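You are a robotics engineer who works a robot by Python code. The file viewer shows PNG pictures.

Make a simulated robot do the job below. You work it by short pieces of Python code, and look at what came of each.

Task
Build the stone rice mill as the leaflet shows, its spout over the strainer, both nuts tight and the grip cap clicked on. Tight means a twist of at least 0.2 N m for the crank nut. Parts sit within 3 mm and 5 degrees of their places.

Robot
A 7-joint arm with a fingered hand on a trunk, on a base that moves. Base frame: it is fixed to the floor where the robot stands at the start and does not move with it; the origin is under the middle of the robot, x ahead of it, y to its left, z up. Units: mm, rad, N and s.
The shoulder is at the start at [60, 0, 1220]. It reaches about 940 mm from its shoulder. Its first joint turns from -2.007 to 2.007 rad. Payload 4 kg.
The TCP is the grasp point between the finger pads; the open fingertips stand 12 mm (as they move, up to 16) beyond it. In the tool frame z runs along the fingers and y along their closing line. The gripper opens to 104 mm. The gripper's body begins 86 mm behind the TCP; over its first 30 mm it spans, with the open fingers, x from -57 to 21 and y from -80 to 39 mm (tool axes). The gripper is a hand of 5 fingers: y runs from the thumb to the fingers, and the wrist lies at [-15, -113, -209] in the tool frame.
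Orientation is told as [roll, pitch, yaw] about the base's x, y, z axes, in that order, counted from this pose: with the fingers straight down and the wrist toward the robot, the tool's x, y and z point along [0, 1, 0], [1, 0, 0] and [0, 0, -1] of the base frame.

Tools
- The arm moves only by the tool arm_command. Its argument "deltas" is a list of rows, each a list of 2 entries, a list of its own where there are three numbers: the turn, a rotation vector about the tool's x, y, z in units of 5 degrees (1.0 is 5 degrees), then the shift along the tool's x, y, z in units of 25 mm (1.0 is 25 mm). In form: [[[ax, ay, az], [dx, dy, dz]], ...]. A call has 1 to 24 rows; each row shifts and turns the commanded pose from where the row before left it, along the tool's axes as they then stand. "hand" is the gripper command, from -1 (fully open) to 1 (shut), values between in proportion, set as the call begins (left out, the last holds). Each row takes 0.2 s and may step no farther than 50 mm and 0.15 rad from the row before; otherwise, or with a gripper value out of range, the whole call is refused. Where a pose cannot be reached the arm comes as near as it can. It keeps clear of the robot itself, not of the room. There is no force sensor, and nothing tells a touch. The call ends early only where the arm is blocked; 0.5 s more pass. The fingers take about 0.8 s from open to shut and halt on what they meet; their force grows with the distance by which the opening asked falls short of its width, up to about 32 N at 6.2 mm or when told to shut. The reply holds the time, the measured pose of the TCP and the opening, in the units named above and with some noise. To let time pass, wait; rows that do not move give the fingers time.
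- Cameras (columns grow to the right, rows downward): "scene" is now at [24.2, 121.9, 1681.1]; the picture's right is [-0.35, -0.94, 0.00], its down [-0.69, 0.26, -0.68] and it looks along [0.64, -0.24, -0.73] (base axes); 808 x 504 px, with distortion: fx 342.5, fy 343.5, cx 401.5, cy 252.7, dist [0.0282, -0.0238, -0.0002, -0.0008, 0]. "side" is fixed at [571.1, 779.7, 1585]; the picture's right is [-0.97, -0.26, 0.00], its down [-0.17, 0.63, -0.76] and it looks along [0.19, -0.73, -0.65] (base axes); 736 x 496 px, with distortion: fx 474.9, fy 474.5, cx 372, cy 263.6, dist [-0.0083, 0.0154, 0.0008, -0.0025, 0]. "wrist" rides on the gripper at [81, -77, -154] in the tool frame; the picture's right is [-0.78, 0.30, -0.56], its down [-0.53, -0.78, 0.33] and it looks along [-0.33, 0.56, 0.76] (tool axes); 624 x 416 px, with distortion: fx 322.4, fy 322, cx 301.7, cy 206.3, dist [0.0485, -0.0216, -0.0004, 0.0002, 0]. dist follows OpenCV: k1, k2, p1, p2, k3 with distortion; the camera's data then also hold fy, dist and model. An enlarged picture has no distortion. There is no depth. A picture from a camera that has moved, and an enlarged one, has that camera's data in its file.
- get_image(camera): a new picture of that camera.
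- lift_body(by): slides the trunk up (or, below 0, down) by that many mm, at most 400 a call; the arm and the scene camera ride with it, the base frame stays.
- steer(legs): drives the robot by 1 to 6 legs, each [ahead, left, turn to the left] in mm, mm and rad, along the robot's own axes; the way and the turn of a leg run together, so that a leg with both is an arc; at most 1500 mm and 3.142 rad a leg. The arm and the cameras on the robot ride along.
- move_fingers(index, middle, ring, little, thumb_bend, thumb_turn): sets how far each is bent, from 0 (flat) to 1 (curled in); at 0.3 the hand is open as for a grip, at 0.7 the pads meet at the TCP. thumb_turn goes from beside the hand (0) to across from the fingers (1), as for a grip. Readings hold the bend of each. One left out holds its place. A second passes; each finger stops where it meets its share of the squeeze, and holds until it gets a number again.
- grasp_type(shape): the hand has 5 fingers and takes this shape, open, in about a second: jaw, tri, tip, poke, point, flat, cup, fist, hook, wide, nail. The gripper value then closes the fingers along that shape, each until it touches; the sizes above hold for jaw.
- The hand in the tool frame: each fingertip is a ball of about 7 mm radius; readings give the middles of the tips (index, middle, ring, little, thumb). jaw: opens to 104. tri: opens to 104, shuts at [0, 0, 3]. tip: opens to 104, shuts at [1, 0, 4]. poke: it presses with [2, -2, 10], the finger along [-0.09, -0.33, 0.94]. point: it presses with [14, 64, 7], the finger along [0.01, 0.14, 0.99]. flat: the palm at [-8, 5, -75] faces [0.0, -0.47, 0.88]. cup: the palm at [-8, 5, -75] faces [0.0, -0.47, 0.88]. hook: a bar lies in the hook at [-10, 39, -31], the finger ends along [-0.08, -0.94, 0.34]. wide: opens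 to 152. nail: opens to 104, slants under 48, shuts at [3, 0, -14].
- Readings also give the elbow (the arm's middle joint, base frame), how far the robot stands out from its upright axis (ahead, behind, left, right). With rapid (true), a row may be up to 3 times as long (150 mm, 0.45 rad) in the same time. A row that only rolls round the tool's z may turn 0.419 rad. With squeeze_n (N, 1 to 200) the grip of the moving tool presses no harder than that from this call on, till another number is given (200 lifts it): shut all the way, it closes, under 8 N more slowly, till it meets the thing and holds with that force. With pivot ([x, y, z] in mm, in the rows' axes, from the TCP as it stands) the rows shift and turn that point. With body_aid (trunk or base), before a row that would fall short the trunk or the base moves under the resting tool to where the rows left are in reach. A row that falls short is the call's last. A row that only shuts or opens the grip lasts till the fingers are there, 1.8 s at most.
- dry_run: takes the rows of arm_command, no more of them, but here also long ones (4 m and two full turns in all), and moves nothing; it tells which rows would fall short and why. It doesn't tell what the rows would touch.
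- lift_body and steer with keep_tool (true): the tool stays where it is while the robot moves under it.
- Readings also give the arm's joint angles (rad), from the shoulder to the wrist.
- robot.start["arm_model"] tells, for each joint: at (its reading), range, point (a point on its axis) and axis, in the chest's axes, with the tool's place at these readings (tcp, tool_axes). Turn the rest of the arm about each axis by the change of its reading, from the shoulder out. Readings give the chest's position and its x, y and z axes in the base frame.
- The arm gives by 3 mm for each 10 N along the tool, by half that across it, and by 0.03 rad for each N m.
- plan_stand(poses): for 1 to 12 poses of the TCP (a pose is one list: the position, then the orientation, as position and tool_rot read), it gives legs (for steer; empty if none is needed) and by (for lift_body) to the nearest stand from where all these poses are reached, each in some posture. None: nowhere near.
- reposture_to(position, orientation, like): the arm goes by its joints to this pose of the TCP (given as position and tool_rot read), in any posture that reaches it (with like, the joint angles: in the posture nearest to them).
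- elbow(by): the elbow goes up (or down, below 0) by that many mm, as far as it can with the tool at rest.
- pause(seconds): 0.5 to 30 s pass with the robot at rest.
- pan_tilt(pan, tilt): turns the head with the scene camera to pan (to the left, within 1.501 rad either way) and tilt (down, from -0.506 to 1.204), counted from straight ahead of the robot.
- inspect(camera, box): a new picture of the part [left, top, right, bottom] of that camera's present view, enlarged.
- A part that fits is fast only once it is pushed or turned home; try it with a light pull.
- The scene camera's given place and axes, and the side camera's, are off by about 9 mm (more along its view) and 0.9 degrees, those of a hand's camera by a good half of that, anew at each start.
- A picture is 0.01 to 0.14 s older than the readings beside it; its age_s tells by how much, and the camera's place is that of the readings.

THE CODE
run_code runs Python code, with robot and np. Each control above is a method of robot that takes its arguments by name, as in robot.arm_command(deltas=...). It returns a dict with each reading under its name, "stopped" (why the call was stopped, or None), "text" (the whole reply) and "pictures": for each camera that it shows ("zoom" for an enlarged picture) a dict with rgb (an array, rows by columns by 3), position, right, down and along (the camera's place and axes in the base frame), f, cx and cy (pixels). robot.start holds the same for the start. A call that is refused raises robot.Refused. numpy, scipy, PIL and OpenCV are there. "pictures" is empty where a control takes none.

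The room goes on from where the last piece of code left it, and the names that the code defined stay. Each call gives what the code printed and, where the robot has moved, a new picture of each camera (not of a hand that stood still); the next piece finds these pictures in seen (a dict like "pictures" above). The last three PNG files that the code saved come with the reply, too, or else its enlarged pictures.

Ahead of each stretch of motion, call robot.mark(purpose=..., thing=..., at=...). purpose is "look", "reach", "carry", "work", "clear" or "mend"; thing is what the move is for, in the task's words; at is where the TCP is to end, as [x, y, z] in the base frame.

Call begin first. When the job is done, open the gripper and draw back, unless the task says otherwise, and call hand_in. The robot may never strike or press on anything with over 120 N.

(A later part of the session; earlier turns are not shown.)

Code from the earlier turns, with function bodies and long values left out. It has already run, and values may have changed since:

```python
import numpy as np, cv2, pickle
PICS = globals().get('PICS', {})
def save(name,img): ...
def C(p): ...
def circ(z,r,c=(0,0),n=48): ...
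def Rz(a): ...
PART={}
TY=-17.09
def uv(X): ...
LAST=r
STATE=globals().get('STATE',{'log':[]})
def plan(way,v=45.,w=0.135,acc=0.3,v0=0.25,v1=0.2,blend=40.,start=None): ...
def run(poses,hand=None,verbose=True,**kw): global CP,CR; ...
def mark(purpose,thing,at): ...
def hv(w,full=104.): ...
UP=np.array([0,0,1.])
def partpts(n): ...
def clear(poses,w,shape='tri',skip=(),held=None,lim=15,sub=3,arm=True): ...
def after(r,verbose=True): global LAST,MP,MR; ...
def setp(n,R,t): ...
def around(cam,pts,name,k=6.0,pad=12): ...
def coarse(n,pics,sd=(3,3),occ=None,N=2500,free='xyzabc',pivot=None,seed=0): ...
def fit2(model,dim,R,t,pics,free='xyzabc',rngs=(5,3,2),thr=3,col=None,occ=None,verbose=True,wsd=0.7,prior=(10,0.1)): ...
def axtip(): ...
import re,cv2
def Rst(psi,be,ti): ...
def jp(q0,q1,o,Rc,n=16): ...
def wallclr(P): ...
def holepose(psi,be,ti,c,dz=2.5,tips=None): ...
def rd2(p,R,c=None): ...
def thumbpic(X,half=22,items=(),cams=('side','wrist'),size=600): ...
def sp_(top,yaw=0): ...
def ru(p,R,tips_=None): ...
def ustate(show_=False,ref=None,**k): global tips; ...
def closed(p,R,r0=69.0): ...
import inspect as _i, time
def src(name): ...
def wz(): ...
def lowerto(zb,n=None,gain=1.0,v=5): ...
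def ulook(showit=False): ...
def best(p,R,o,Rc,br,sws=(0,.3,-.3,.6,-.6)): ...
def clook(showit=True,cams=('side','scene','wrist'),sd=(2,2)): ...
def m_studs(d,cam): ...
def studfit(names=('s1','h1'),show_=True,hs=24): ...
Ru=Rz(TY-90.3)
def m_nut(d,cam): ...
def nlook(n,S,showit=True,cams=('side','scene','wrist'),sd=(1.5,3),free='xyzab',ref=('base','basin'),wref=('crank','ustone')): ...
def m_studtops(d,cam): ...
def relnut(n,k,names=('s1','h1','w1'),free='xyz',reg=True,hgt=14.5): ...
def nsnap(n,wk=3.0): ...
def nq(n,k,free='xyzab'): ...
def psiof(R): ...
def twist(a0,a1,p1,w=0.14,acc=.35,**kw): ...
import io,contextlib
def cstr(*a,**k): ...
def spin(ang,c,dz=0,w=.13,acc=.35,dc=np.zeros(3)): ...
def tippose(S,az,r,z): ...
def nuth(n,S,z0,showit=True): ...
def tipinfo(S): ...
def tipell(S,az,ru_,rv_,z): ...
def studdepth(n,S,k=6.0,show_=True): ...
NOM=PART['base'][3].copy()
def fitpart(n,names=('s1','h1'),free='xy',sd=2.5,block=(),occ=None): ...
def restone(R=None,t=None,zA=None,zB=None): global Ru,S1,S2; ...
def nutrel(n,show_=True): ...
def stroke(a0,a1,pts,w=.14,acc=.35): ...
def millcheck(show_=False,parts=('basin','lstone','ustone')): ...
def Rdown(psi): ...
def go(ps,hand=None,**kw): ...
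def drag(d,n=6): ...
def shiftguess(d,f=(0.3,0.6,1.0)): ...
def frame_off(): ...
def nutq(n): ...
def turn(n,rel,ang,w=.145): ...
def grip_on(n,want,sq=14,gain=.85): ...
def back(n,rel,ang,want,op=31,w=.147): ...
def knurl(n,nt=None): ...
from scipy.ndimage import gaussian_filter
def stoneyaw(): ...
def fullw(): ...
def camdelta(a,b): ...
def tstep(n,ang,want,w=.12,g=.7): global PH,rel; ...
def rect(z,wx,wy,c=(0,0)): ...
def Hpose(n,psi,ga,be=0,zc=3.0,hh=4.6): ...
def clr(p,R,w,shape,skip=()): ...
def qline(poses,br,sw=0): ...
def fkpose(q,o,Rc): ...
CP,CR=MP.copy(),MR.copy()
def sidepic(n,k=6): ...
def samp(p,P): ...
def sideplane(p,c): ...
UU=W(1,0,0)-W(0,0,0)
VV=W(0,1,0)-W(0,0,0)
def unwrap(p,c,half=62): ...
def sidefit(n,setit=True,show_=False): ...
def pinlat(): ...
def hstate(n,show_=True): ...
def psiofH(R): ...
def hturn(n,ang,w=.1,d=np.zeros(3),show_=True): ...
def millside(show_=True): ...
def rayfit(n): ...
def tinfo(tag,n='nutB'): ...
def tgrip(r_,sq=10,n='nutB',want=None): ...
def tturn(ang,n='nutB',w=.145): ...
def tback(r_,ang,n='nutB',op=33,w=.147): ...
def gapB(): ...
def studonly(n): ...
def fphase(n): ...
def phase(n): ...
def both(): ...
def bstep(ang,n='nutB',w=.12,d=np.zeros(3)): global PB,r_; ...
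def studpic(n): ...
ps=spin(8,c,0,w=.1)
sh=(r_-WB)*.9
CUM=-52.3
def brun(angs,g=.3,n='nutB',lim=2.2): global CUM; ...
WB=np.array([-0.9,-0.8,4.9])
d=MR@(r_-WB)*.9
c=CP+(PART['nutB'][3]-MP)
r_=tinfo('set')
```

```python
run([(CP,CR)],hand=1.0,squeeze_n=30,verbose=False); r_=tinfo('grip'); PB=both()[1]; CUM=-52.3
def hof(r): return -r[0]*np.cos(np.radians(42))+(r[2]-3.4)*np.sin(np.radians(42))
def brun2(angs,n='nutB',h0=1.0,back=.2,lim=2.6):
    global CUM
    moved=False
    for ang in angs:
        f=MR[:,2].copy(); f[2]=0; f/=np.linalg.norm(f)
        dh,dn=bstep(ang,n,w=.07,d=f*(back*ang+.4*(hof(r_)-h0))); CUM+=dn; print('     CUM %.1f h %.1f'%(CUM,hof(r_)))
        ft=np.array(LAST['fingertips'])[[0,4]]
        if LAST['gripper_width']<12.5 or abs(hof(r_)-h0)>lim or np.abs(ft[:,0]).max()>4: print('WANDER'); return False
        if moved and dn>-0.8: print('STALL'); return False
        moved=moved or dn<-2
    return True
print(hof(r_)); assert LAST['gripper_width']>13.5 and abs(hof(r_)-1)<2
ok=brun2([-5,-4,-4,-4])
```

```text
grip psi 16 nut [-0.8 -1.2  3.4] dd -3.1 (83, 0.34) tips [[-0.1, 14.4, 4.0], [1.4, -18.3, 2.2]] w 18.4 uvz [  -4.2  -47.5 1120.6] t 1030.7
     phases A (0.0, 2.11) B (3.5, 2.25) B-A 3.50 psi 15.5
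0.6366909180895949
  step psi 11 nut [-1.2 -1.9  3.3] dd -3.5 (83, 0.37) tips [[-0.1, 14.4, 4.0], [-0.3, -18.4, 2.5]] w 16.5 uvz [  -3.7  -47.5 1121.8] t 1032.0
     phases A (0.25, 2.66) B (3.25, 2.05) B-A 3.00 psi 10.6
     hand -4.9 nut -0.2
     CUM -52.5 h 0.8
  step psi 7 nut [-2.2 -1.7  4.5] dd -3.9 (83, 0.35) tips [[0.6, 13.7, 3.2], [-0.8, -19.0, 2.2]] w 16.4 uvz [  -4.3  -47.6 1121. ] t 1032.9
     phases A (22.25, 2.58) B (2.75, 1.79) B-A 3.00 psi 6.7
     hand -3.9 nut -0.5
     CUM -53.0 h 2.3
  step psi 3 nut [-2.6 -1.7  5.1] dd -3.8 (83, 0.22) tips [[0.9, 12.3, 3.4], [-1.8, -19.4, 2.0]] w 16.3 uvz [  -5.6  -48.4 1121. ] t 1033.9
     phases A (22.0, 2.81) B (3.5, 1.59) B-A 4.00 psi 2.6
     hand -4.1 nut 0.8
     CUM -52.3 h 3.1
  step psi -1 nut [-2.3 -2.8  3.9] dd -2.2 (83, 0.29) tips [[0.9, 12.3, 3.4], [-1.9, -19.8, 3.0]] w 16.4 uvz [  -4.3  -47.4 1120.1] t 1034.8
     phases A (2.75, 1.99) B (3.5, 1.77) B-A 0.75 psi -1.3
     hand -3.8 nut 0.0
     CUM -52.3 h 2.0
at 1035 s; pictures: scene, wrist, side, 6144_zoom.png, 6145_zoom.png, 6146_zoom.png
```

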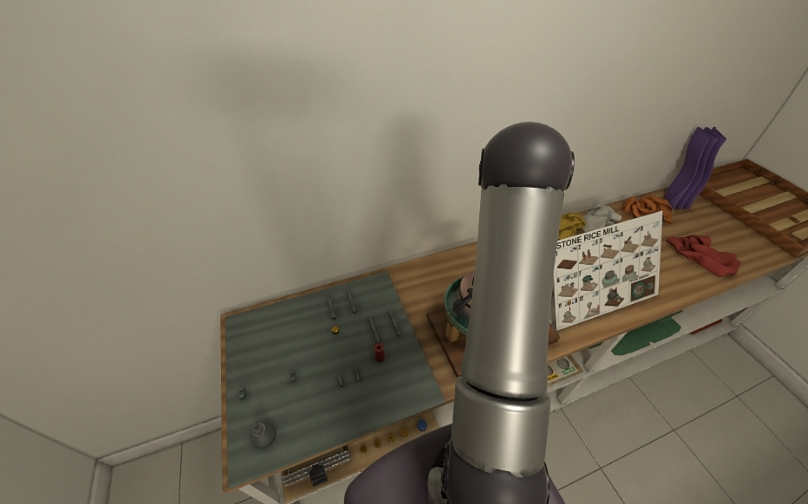

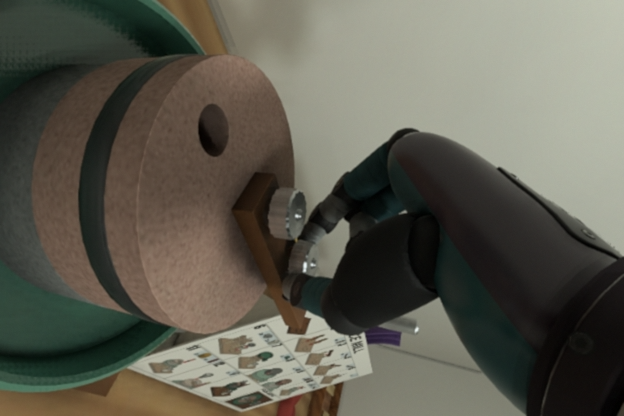

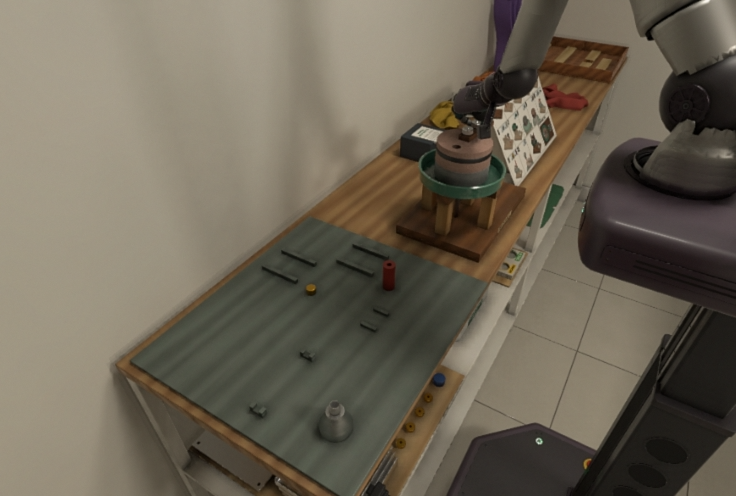

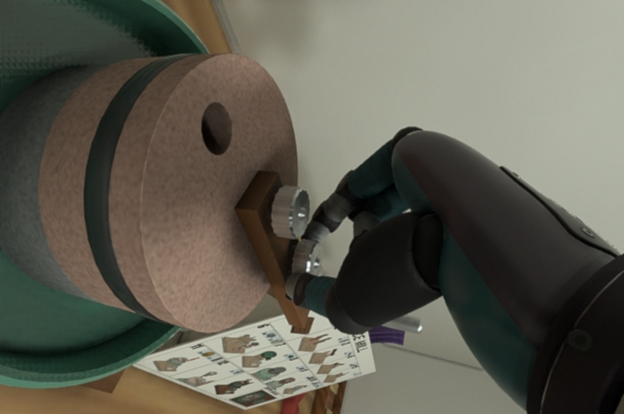

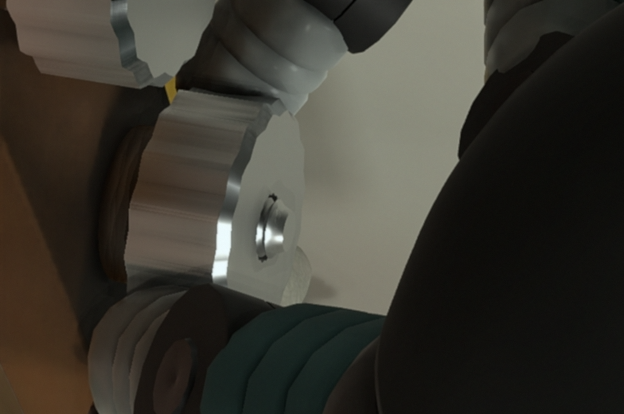

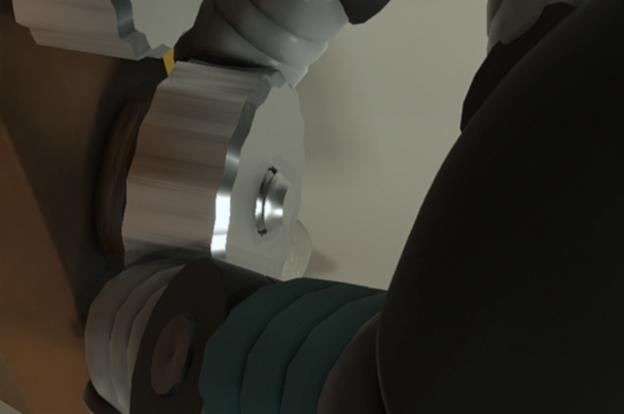

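```python
ok=brun2([-4,-4,-4],h0=1.5,back=.08)
```

```text
step psi -5 nut [-2.5 -2.1  5.3] dd -3.7 (90, 0.3) tips [[0.9, 12.3, 3.4], [-1.9, -19.8, 3.0]] w 16.4 uvz [  -4.7  -47.9 1120.9] t 1035.6
     phases A (21.75, 2.71) B (3.75, 2.02) B-A 4.50 psi -4.9
     hand -3.7 nut 0.2
     CUM -52.0 h 3.1
  step psi -9 nut [-8.   3.4  5.3] dd -5.5 (65, 0.48) tips [[1.0, 9.0, 1.3], [4.6, -15.7, 1.9]] w 14.3 uvz [   0.7  -47.5 1125.4] t 1036.6
     phases A (20.25, 2.9) B (6.25, 1.02) B-A 8.50 psi -9.0
     hand -4.1 nut 2.5
     CUM -49.5 h 7.3
WANDER
at 1037 s; pictures: scene, wrist, side, 6169_zoom.png, 6170_zoom.png, 6171_zoom.png
```

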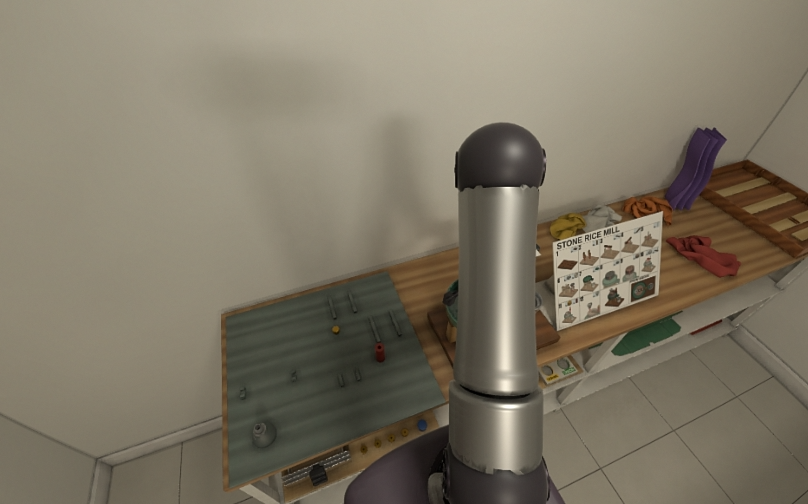

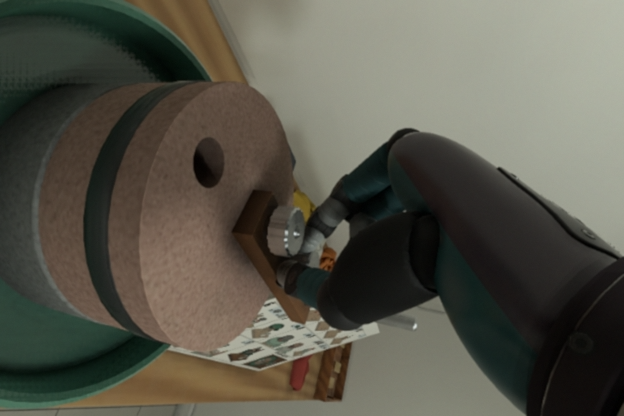

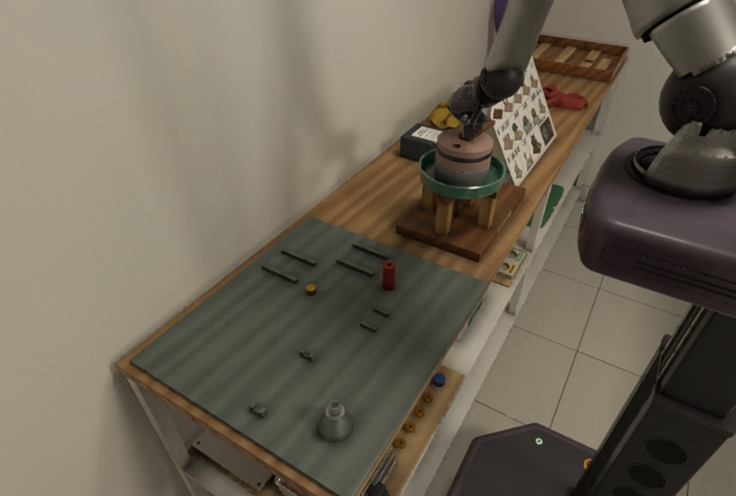

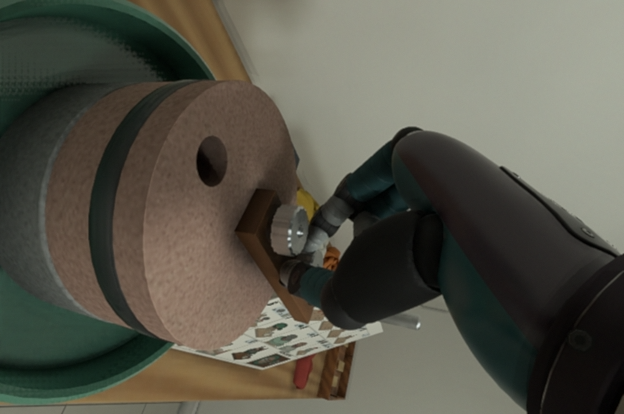

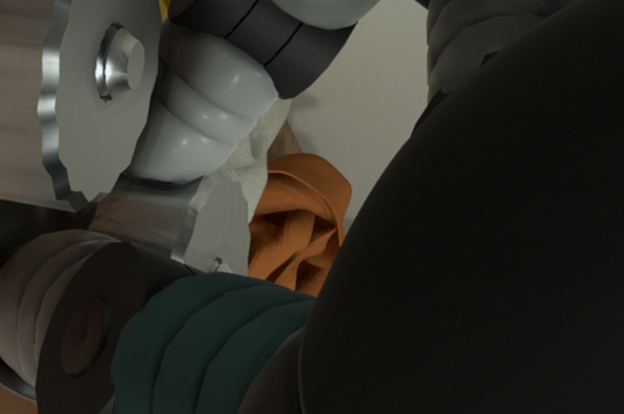

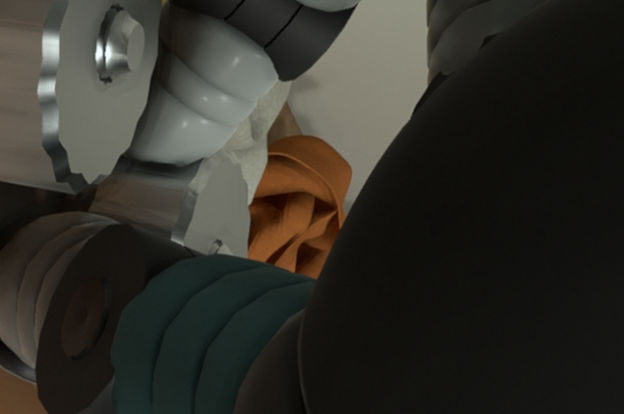

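```python
run([(CP,CR)],hand=hv(36,102),verbose=False)
setp('nutB',np.eye(3),NOM+UU*-4.7+VV*-50+UP*1121.8)
r_=tinfo('open'); r_=tinfo('open'); both(); print(stoneyaw())
```

```text
open psi -9 nut [-4.7 -3.   6.4] dd -1.7 (100, 0.43) tips [[0.1, 26.0, 4.3], [-0.3, -26.7, 2.7]] w 39.7 uvz [  -5.8  -50.1 1121.1] t 1038.0
  open psi -9 nut [-4.7 -3.   6.4] dd -1.6 (101, 0.42) tips [[0.1, 26.0, 4.3], [-0.3, -26.7, 2.7]] w 39.7 uvz [  -5.8  -50.1 1121.1] t 1038.0
     phases A (21.0, 2.25) B (3.0, 2.67) B-A 4.50 psi -9.5
(-98.3, 48.2, array([-1.8,  1.9]))
at 1038 s; pictures: scene, wrist, side, 6187_zoom.png, 6188_zoom.png, 6189_zoom.png
```

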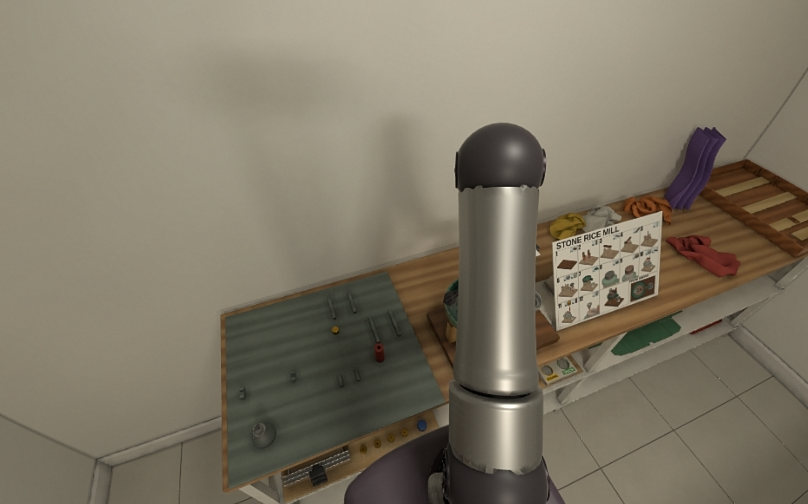

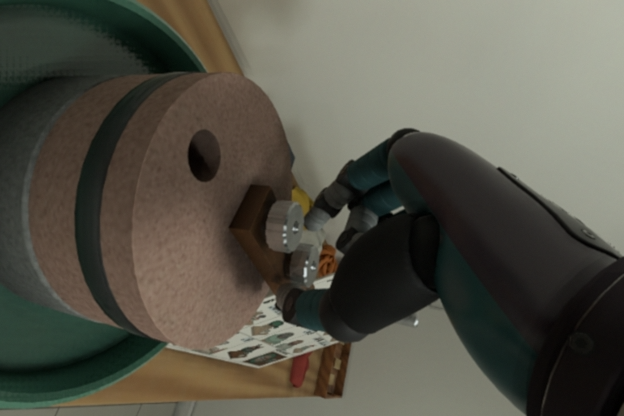

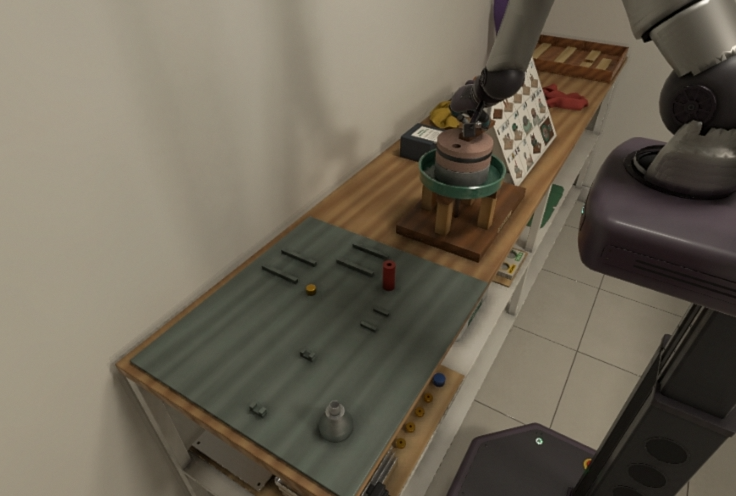

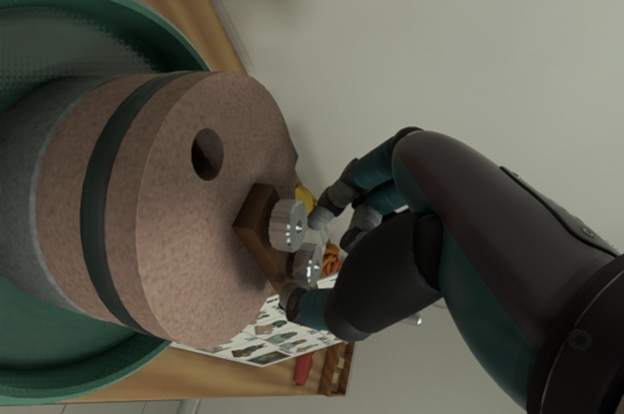

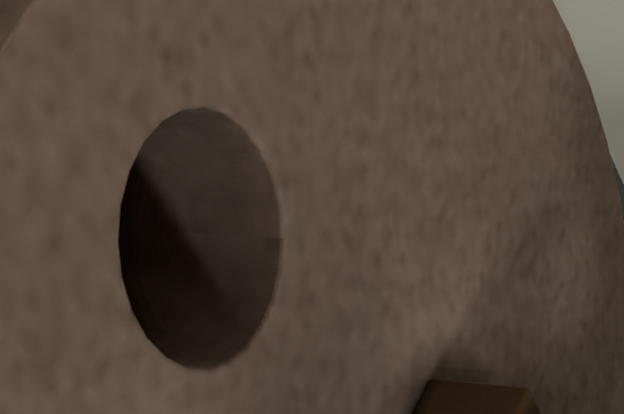

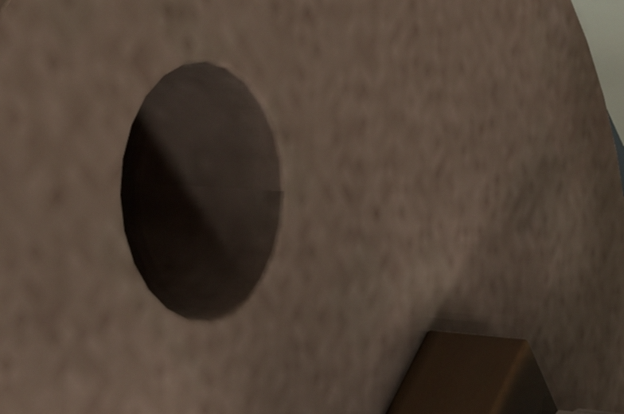

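```python
def rayfit2(n):
    """as rayfit, with the distance taken half from the nut's size"""
    r,dd,q=rayfit(n); cam=np.array(C('wn')['position']); t=PART[n][3]; dr=(t-cam)/np.linalg.norm(t-cam); t=t+dr*(dd+3.8)*.6; setp(n,np.eye(3),t); return MR.T@(t-UP*5.4-MP)
r_=rayfit2('nutB'); print(r_)
WB=np.array([0.0,-0.8,4.3]); d=MR@(r_-WB)*.95
c=CP+(PART['nutB'][3]-MP); go(spin(24,c,0,w=.12,dc=d),verbose=False); r_=rayfit2('nutB'); r_=tinfo('set'); print(hof(r_))
```

```text
[-5.22 -2.46  7.37]
  set psi 14 nut [-0.2  2.5  5.6] dd -4.2 (101, 0.41) tips [[0.1, 26.0, 4.3], [-0.3, -26.7, 2.7]] w 39.6 uvz [  -5.5  -50.4 1121.6] t 1039.6
1.6468205514306273
at 1040 s; pictures: scene, wrist, side, 6200_zoom.png, 6201_zoom.png, 6202_zoom.png
```

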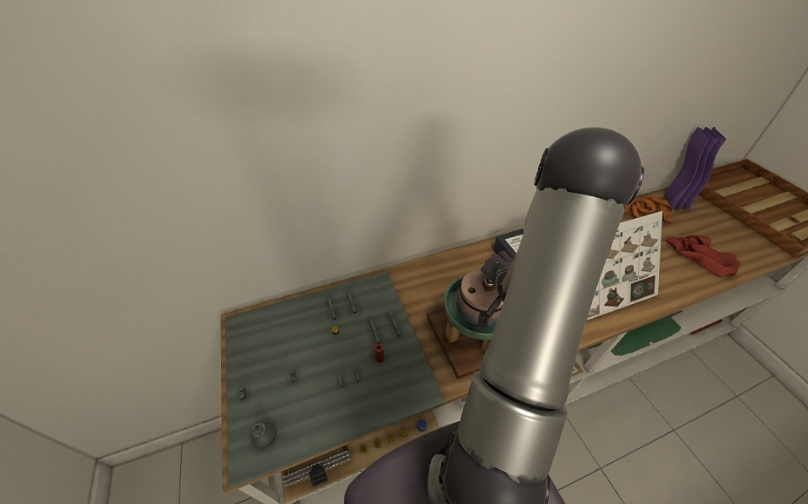

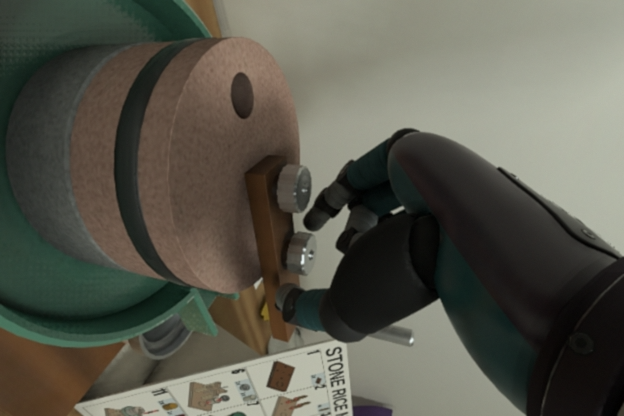

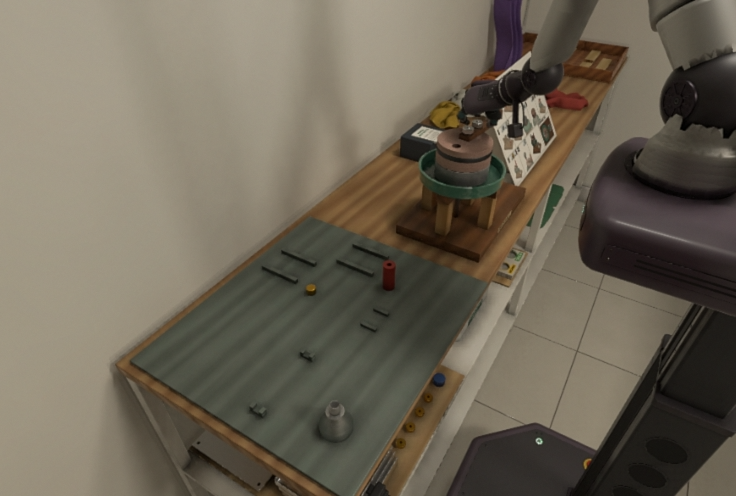

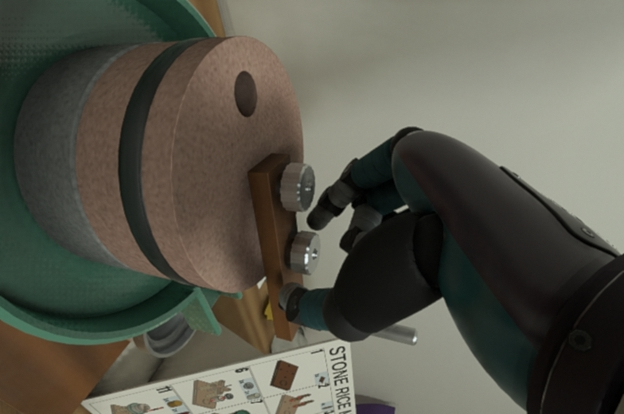

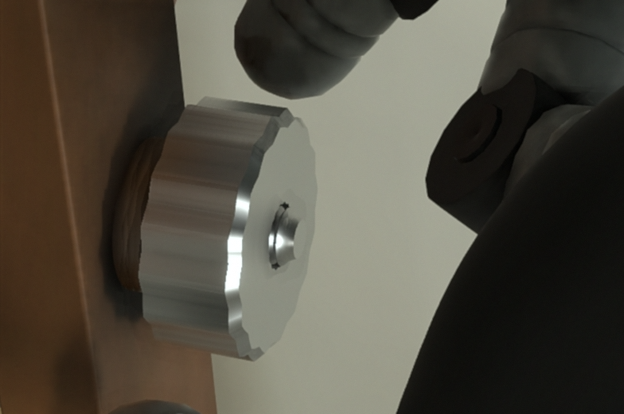

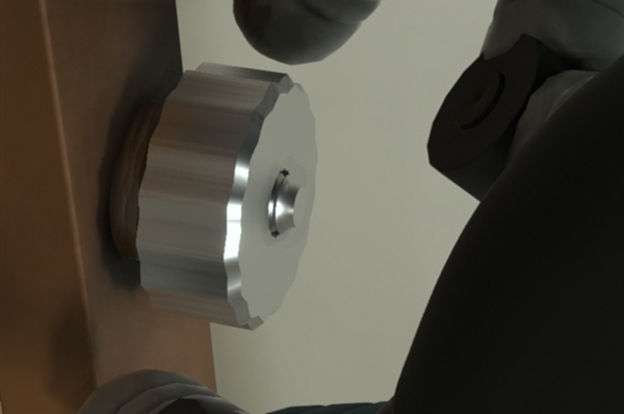

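```python
d=MR@(r_-WB)*.9; c=CP+(PART['nutB'][3]-MP); go(spin(-2,c,0,w=.03,dc=d),verbose=False); r_=tinfo('set')
run([(CP,CR)],hand=1.0,squeeze_n=26,verbose=False); r_=tinfo('grip'); print(hof(r_)); both()
def brisk(n,ang=-25,N=3):
    c=CP+(PART[n][3]-MP); ps=[(c+Rz(ang*k/N)@(CP-c),Rz(ang*k/N)@CR) for k in range(1,N+1)]
    go(ps,verbose=False); ft=np.array(LAST['fingertips'])[[0,4]]; w=LAST['gripper_width']; pic=STATE['w']['rgb'].copy()
    run([(CP,CR)],hand=hv(36,102),verbose=False); print('at the end of the twist: tips',ft.tolist(),'w',w); save('br%d'%int(time.time()%100000),pic)
assert abs(hof(r_)-.6)<1.6 and LAST['gripper_width']>14
brisk('nutB'); r_=tinfo('open'); r_=tinfo('open'); both()
```

```text
set psi 13 nut [-1.2 -0.2  4.4] dd -4.9 (97, 0.34) tips [[0.1, 26.0, 4.3], [-0.3, -26.7, 2.7]] w 39.6 uvz [  -5.9  -50.6 1121.4] t 1040.7
  grip psi 12 nut [-0.8 -0.1  4.7] dd -4.4 (87, 0.32) tips [[0.4, 14.9, 3.7], [-0.3, -18.3, 2.9]] w 18.9 uvz [  -5.8  -50.2 1120.8] t 1042.8
1.4746728808629332
     phases A (20.5, 2.88) B (1.25, 2.08) B-A 3.25 psi 12.5
at the end of the twist: tips [[0.6, 13.4, 3.2], [-2.8, -18.9, 3.5]] w 16.9
  open psi -13 nut [-1.9 -1.9  5.4] dd -5.7 (101, 0.46) tips [[0.1, 25.1, 4.1], [-1.7, -26.6, 3.7]] w 35.9 uvz [  -6.7  -50.3 1120.2] t 1045.6
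  open psi -13 nut [-1.9 -1.9  5.4] dd -5.6 (101, 0.47) tips [[0.1, 25.1, 4.1], [-1.7, -26.6, 3.7]] w 35.9 uvz [  -6.7  -50.3 1120.2] t 1045.6
     phases A (0.0, 2.12) B (22.0, 2.35) B-A 22.00 psi -12.6
at 1046 s; pictures: scene, wrist, side, br70523.png
```

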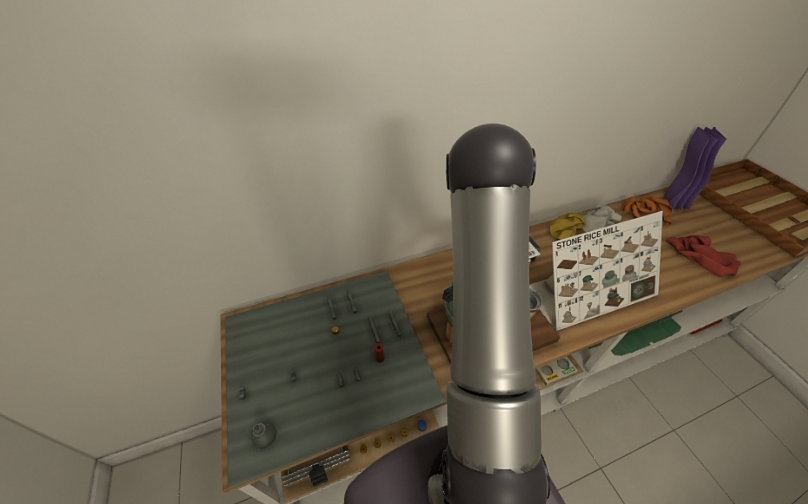

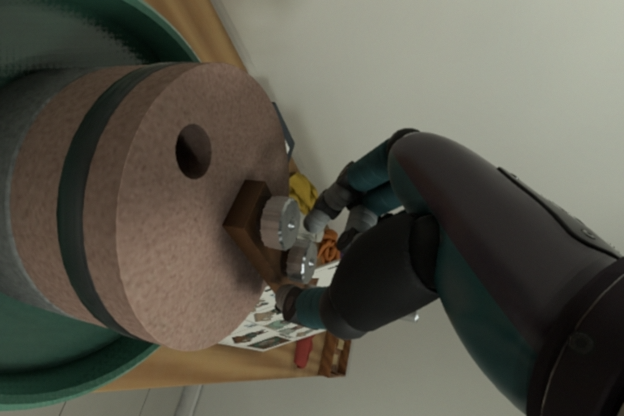

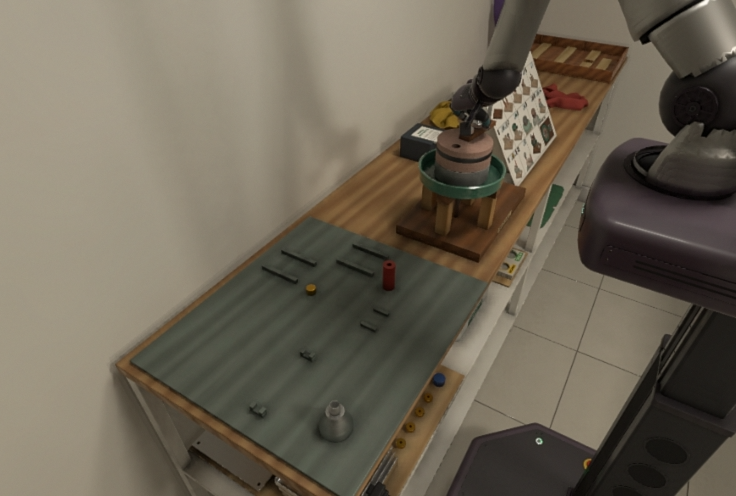

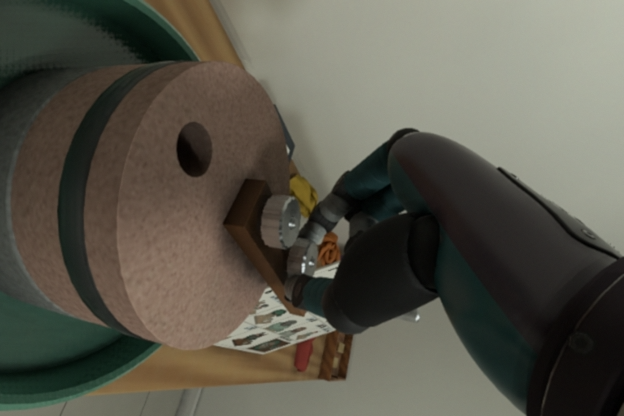

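```python
def setyaw(y):
    global Ru
    Ru=Rz(TY+y)
def fphase(n,wide=(-2.4,-1.8,-1.2,-.6,0,.6,1.2,1.8,2.4)):
    t=PART[n][3].copy(); around('wrist',partpts(n),'wn',6,pad=22); PICS['wn'].pop('extra',None)
    with contextlib.redirect_stdout(io.StringIO()):
        coarse(n,['wn'],(2.0,0.01),None,free='xyz'); _,R,t2=fit2(*PART[n],['wn'],'xyz',rngs=(3,2,2),wsd=.01)
    p=C('wn'); cam=np.array(p['position']); t2=cam+(t2-cam)*(1+3.8/190)
    f=t2-cam; f[2]=0; f/=np.linalg.norm(f); e=np.cross(f,UP); best_=(0,)
    for s in wide:
        for s2 in(-.5,.3):
            setp(n,np.eye(3),t2+f*s+e*(s2+.1)); ph=phase(n)
            if ph[1]>best_[0]: best_=(ph[1],ph[0],s)
    setp(n,np.eye(3),t); return float(best_[1]),round(float(best_[0]),2)
setyaw(-96); both(); both(); print(stoneyaw())
```

```text
phases A (19.75, 2.63) B (2.0, 2.73) B-A 4.75 psi -12.6
     phases A (19.5, 2.61) B (1.75, 2.73) B-A 4.75 psi -12.6
(-97.2, 51.0, array([-0.7,  4.4]))
at 1046 s; pictures: 6251_zoom.png, 6252_zoom.png, 6253_zoom.png
```

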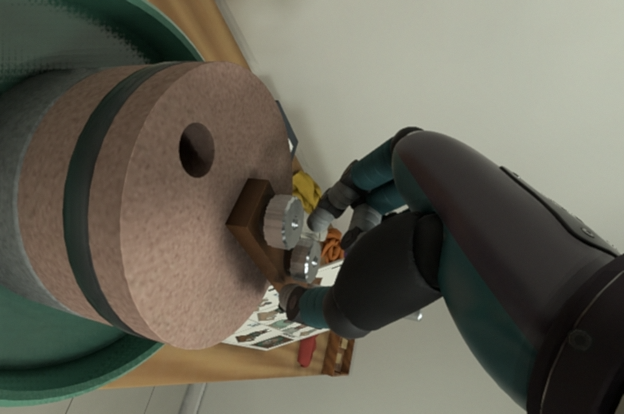

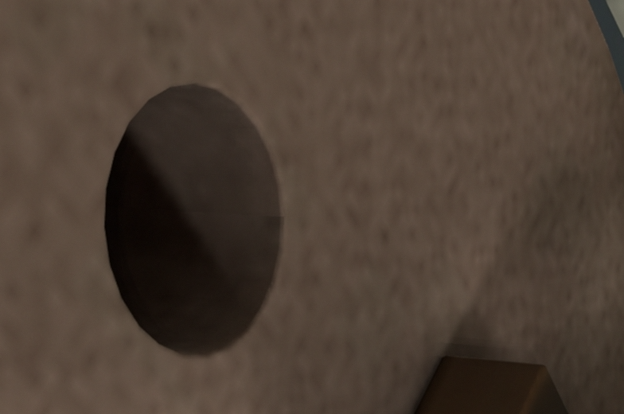

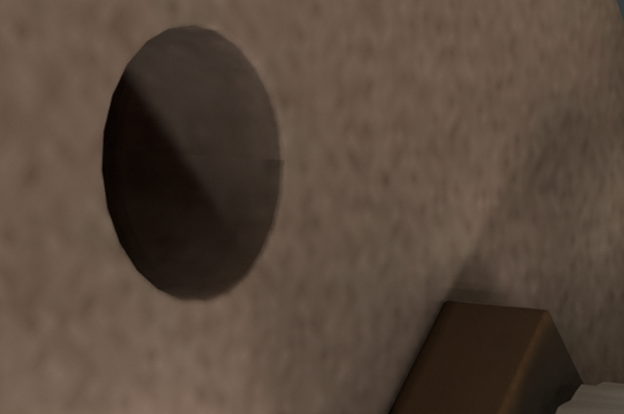

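```python
def studavg(n,N=6):
    t=PART[n][3].copy(); r=rayfit2(n); t2=PART[n][3].copy(); Is=[]
    for i in range(N):
        around('wrist',t2+np.vstack([circ(z,6.5,n=8)[:,:3] for z in(-2,4)]),'ws',6,pad=6); PICS['ws'].pop('extra',None); p=C('ws')
        f=t2-np.array(p['position']); el=np.degrees(np.arctan2(-f[2],np.hypot(*f[:2]))); D=np.linalg.norm(f); f[2]=0; f/=np.linalg.norm(f); e=np.cross(f,UP)
        xs=np.arange(-6,6,.02); zs=np.arange(4.5,-3,-.02); I=samp(p,t2+xs[None,:,None]*e+zs[:,None,None]*UP)
        if Is:
            (sx,sy),_=cv2.phaseCorrelate(Is[0].mean(-1).astype(np.float32),I.mean(-1).astype(np.float32)); I=cv2.warpAffine(I,np.float32([[1,0,-sx],[0,1,-sy]]),I.shape[1::-1],borderMode=cv2.BORDER_REPLICATE)
        Is.append(I)
    print(n,'elev %.1f dist %.0f'%(el,D)); return np.mean(Is,0),el,D
SB=studavg('nutB'); SA0=studavg('nutA')
save('st2',(np.hstack([SA0[0],SB[0]])*1.5).clip(0,255).astype(np.uint8))
```

```text
nutB elev 17.3 dist 193
nutA elev 21.8 dist 155
at 1046 s; pictures: st2.png
```

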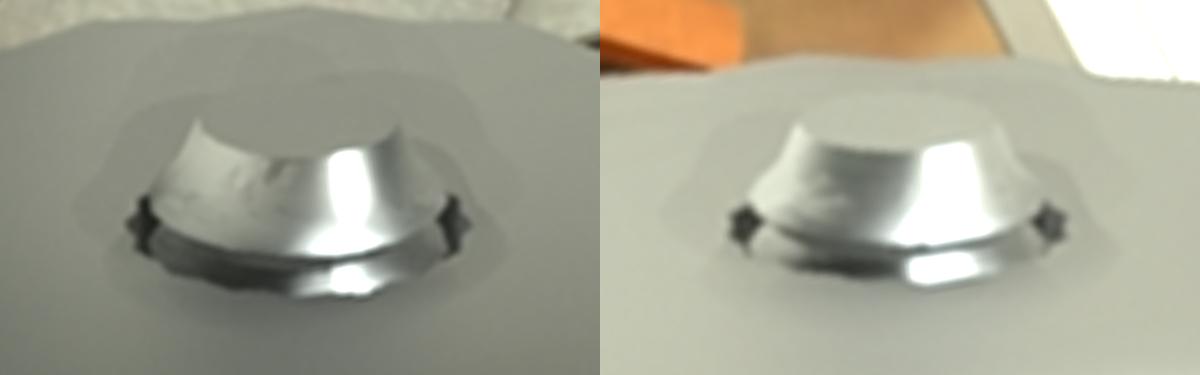

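```python
tA=PART['nutA'][3].copy(); tB=PART['nutB'][3].copy(); print(uv(tA-NOM),uv(tB-NOM))
d=uv(tB-tA); yaw=np.degrees(np.arctan2(d[1],d[0])); print(yaw,np.hypot(*d[:2]))
def stone_from(tA,yaw):
    R=Rz(TY+yaw); t=tA-R@[8.3,0,0]; t[2]=1095; setp('ustone',R,t); restone(zA=27.0,zB=27.0)
stone_from((tA+tB-Rz(TY-96.5)@[43.7,0,0])/2,-96.5); print(uv(PART['ustone'][3]-NOM))
RA=Rst(14,0,42); bias=MP-CP; pA=PART['nutA'][3]-UP*5.4-RA@WB-bias
ps=plan([(CP+UP*22,CR,8),(pA+UP*22,RA,8),(pA+UP*1,RA)],v=15,w=.12)
clear([(p+bias,R) for p,R in ps],36,'tip',lim=7)
mark('reach','inner crank nut',pA+bias)
go(ps,verbose=False); r_=rayfit2('nutA'); r_=tinfo('set','nutA'); print(hof(r_))
```

```text
[  -0.76   -5.98 1120.33] [  -6.96  -49.22 1120.55]
-98.15204476082414 43.68976296076771
[  -0.45    2.36 1095.  ]
clear: nutB/thumb 3.3@0, nutA/thumb 4.2@8, nutA/index 6.3@8 of 9
  set psi 15 nut [2.8 0.6 5.5] dd -2.8 (102, 0.36) tips [[0.1, 25.1, 4.1], [-1.7, -26.6, 3.7]] w 35.9 uvz [  -0.9   -7.  1120.7] t 1048.0
-0.7041595049339553
at 1048 s; pictures: scene, wrist, side, 6290_zoom.png, 6291_zoom.png, 6292_zoom.png
```

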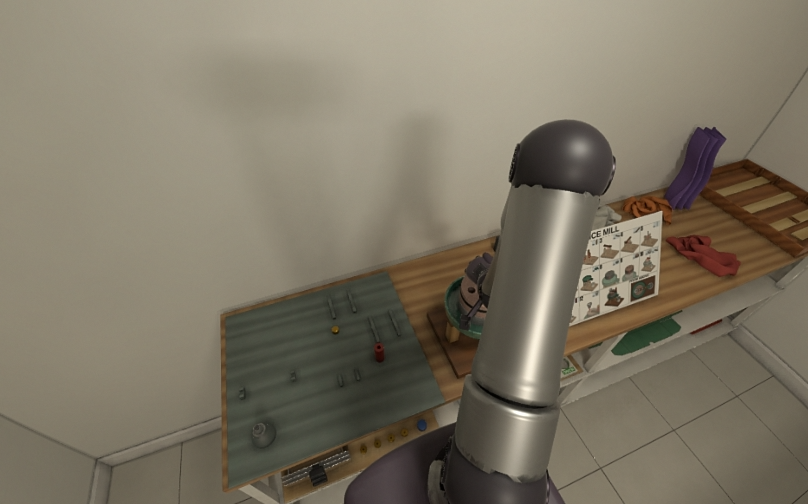

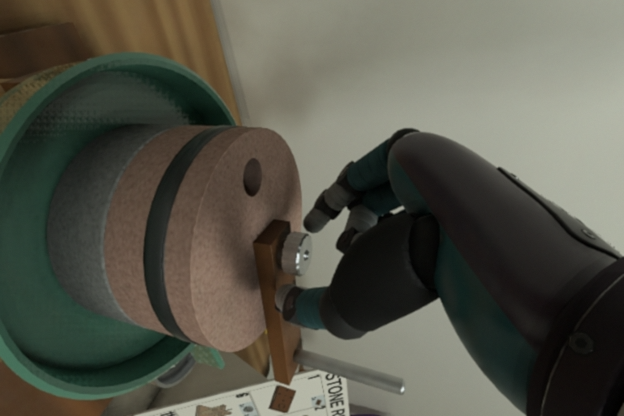

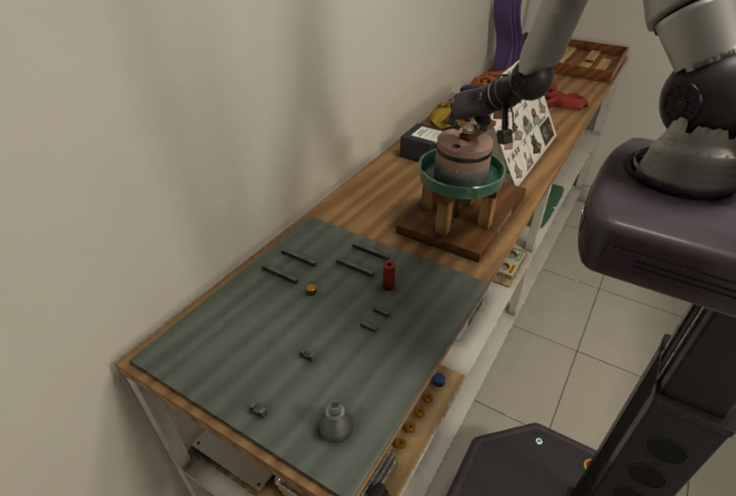

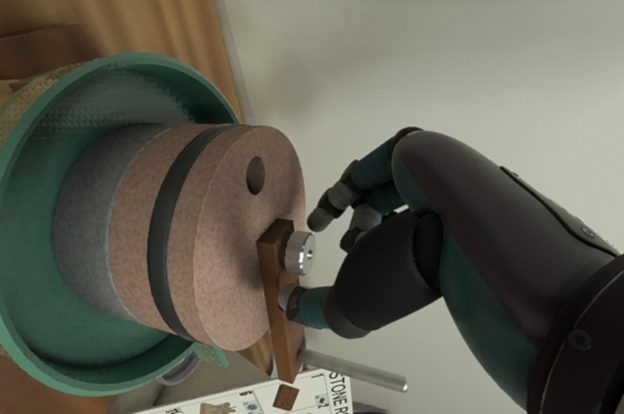

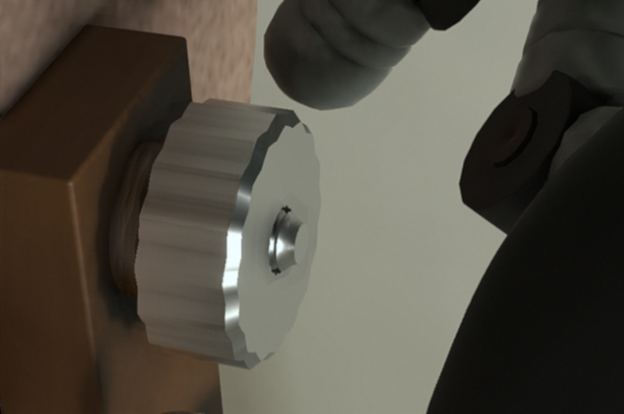

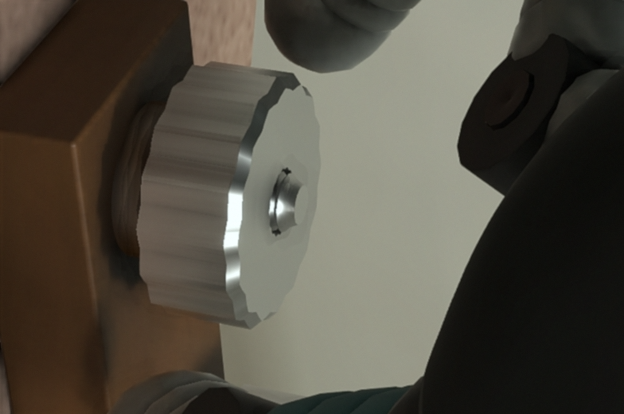

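```python
WB=np.array([-0.6,-0.6,4.5]); r_=rayfit2('nutA'); print(r_, fphase('nutA'), pinlat())
mark('work','inner crank nut',CP)
d=MR@(r_-WB)*.9; c=CP+(PART['nutA'][3]-MP); go(spin(-2,c,0,w=.03,dc=d),verbose=False); r_=tinfo('set','nutA')
run([(CP,CR)],hand=1.0,squeeze_n=26,verbose=False); r_=tinfo('grip','nutA'); print(hof(r_))
assert abs(hof(r_)-1.1)<1.5 and LAST['gripper_width']>14
brisk('nutA'); r_=rayfit2('nutA'); r_=tinfo('open','nutA'); print(fphase('nutA'),pinlat(),stoneyaw())
setp('nutB',np.eye(3),PART['nutA'][3]+Ru@[43.7,0,0]); print(fphase('nutB'))
```

```text
[2.57 0.92 6.03] (20.0, 2.33) (-100.23, 5.8)
  set psi 13 nut [-1.4  0.   5.9] dd -5.1 (100, 0.36) tips [[0.1, 25.1, 4.1], [-1.7, -26.6, 3.7]] w 35.9 uvz [   0.1   -6.6 1119.5] t 1048.9
  grip psi 12 nut [-0.7  0.1  5.9] dd -4.3 (88, 0.38) tips [[0.2, 14.6, 3.6], [1.4, -17.9, 3.6]] w 17.7 uvz [  -0.7   -7.7 1120.6] t 1050.6
2.1949638168816974
at the end of the twist: tips [[2.2, 13.1, 2.2], [-4.0, -19.6, 2.6]] w 15.7
  open psi -13 nut [-2.  -2.6  4.6] dd -4.7 (101, 0.42) tips [[0.0, 25.0, 5.0], [0.6, -27.1, 2.7]] w 34.4 uvz [  -0.7   -6.5 1120.9] t 1053.4
(19.0, 2.59) (-101.43, 1.3) (-96.3, 49.7, array([0.4, 3.4]))
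(16.0, 0.9)
at 1053 s; pictures: scene, wrist, side, br70669.png
```

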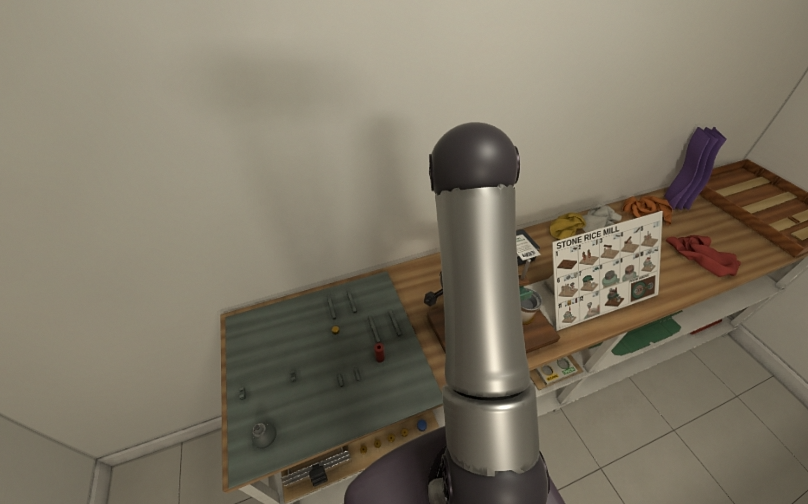

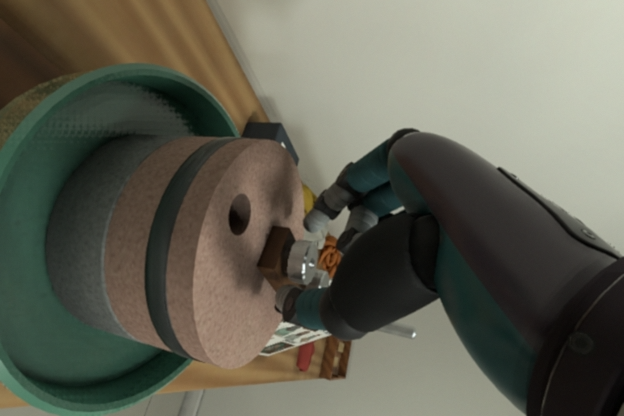

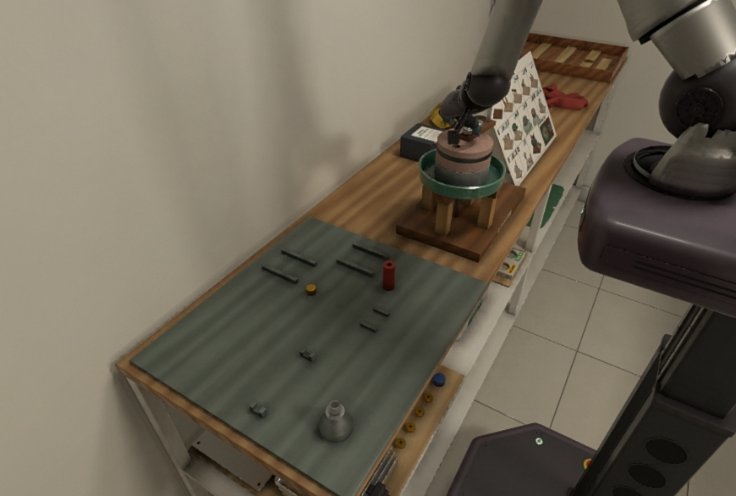

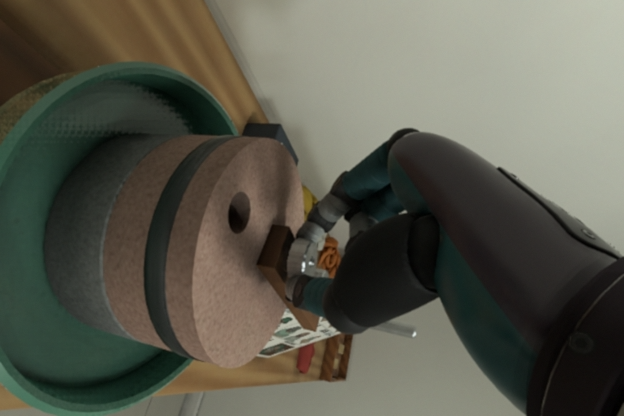

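```python
SA=studavg('nutA')
a=SA[0].mean(-1); b=SB[0].mean(-1)
save('st3',(np.hstack([SA[0],SB[0]])*1.5).clip(0,255).astype(np.uint8))
for nm,I in (('A',a),('B',b)):
    for x0,x1 in ((255,275),(285,305),(335,350)):
        pr=I[:,x0:x1].mean(1); g=gaussian_filter(pr,1.5,order=1)
        pk=[(i,round(float(g[i]),1)) for i in range(100,320) if abs(g[i])>0.8 and abs(g[i])==np.abs(g[i-6:i+7]).max()]
        print(nm,x0,pk)
```

```text
nutA elev 17.0 dist 193
A 255 [(150, -5.6), (240, -3.0), (258, -2.7), (277, 6.6)]
A 285 [(152, -5.8), (213, 1.7), (229, 2.6), (243, -9.5), (260, -1.9), (277, 4.8), (296, 0.8)]
A 335 [(147, 8.3), (205, 1.0), (241, -14.9), (255, 14.7), (277, -12.9), (291, 1.3)]
B 255 [(150, -5.4), (219, 0.9), (241, -3.6), (259, -2.2), (279, 5.4)]
B 285 [(152, -4.8), (230, 3.1), (244, -11.5), (278, 2.5)]
B 335 [(147, 11.1), (207, 0.9), (242, -14.6), (255, 15.1), (280, -13.7)]
at 1053 s; pictures: st3.png
```

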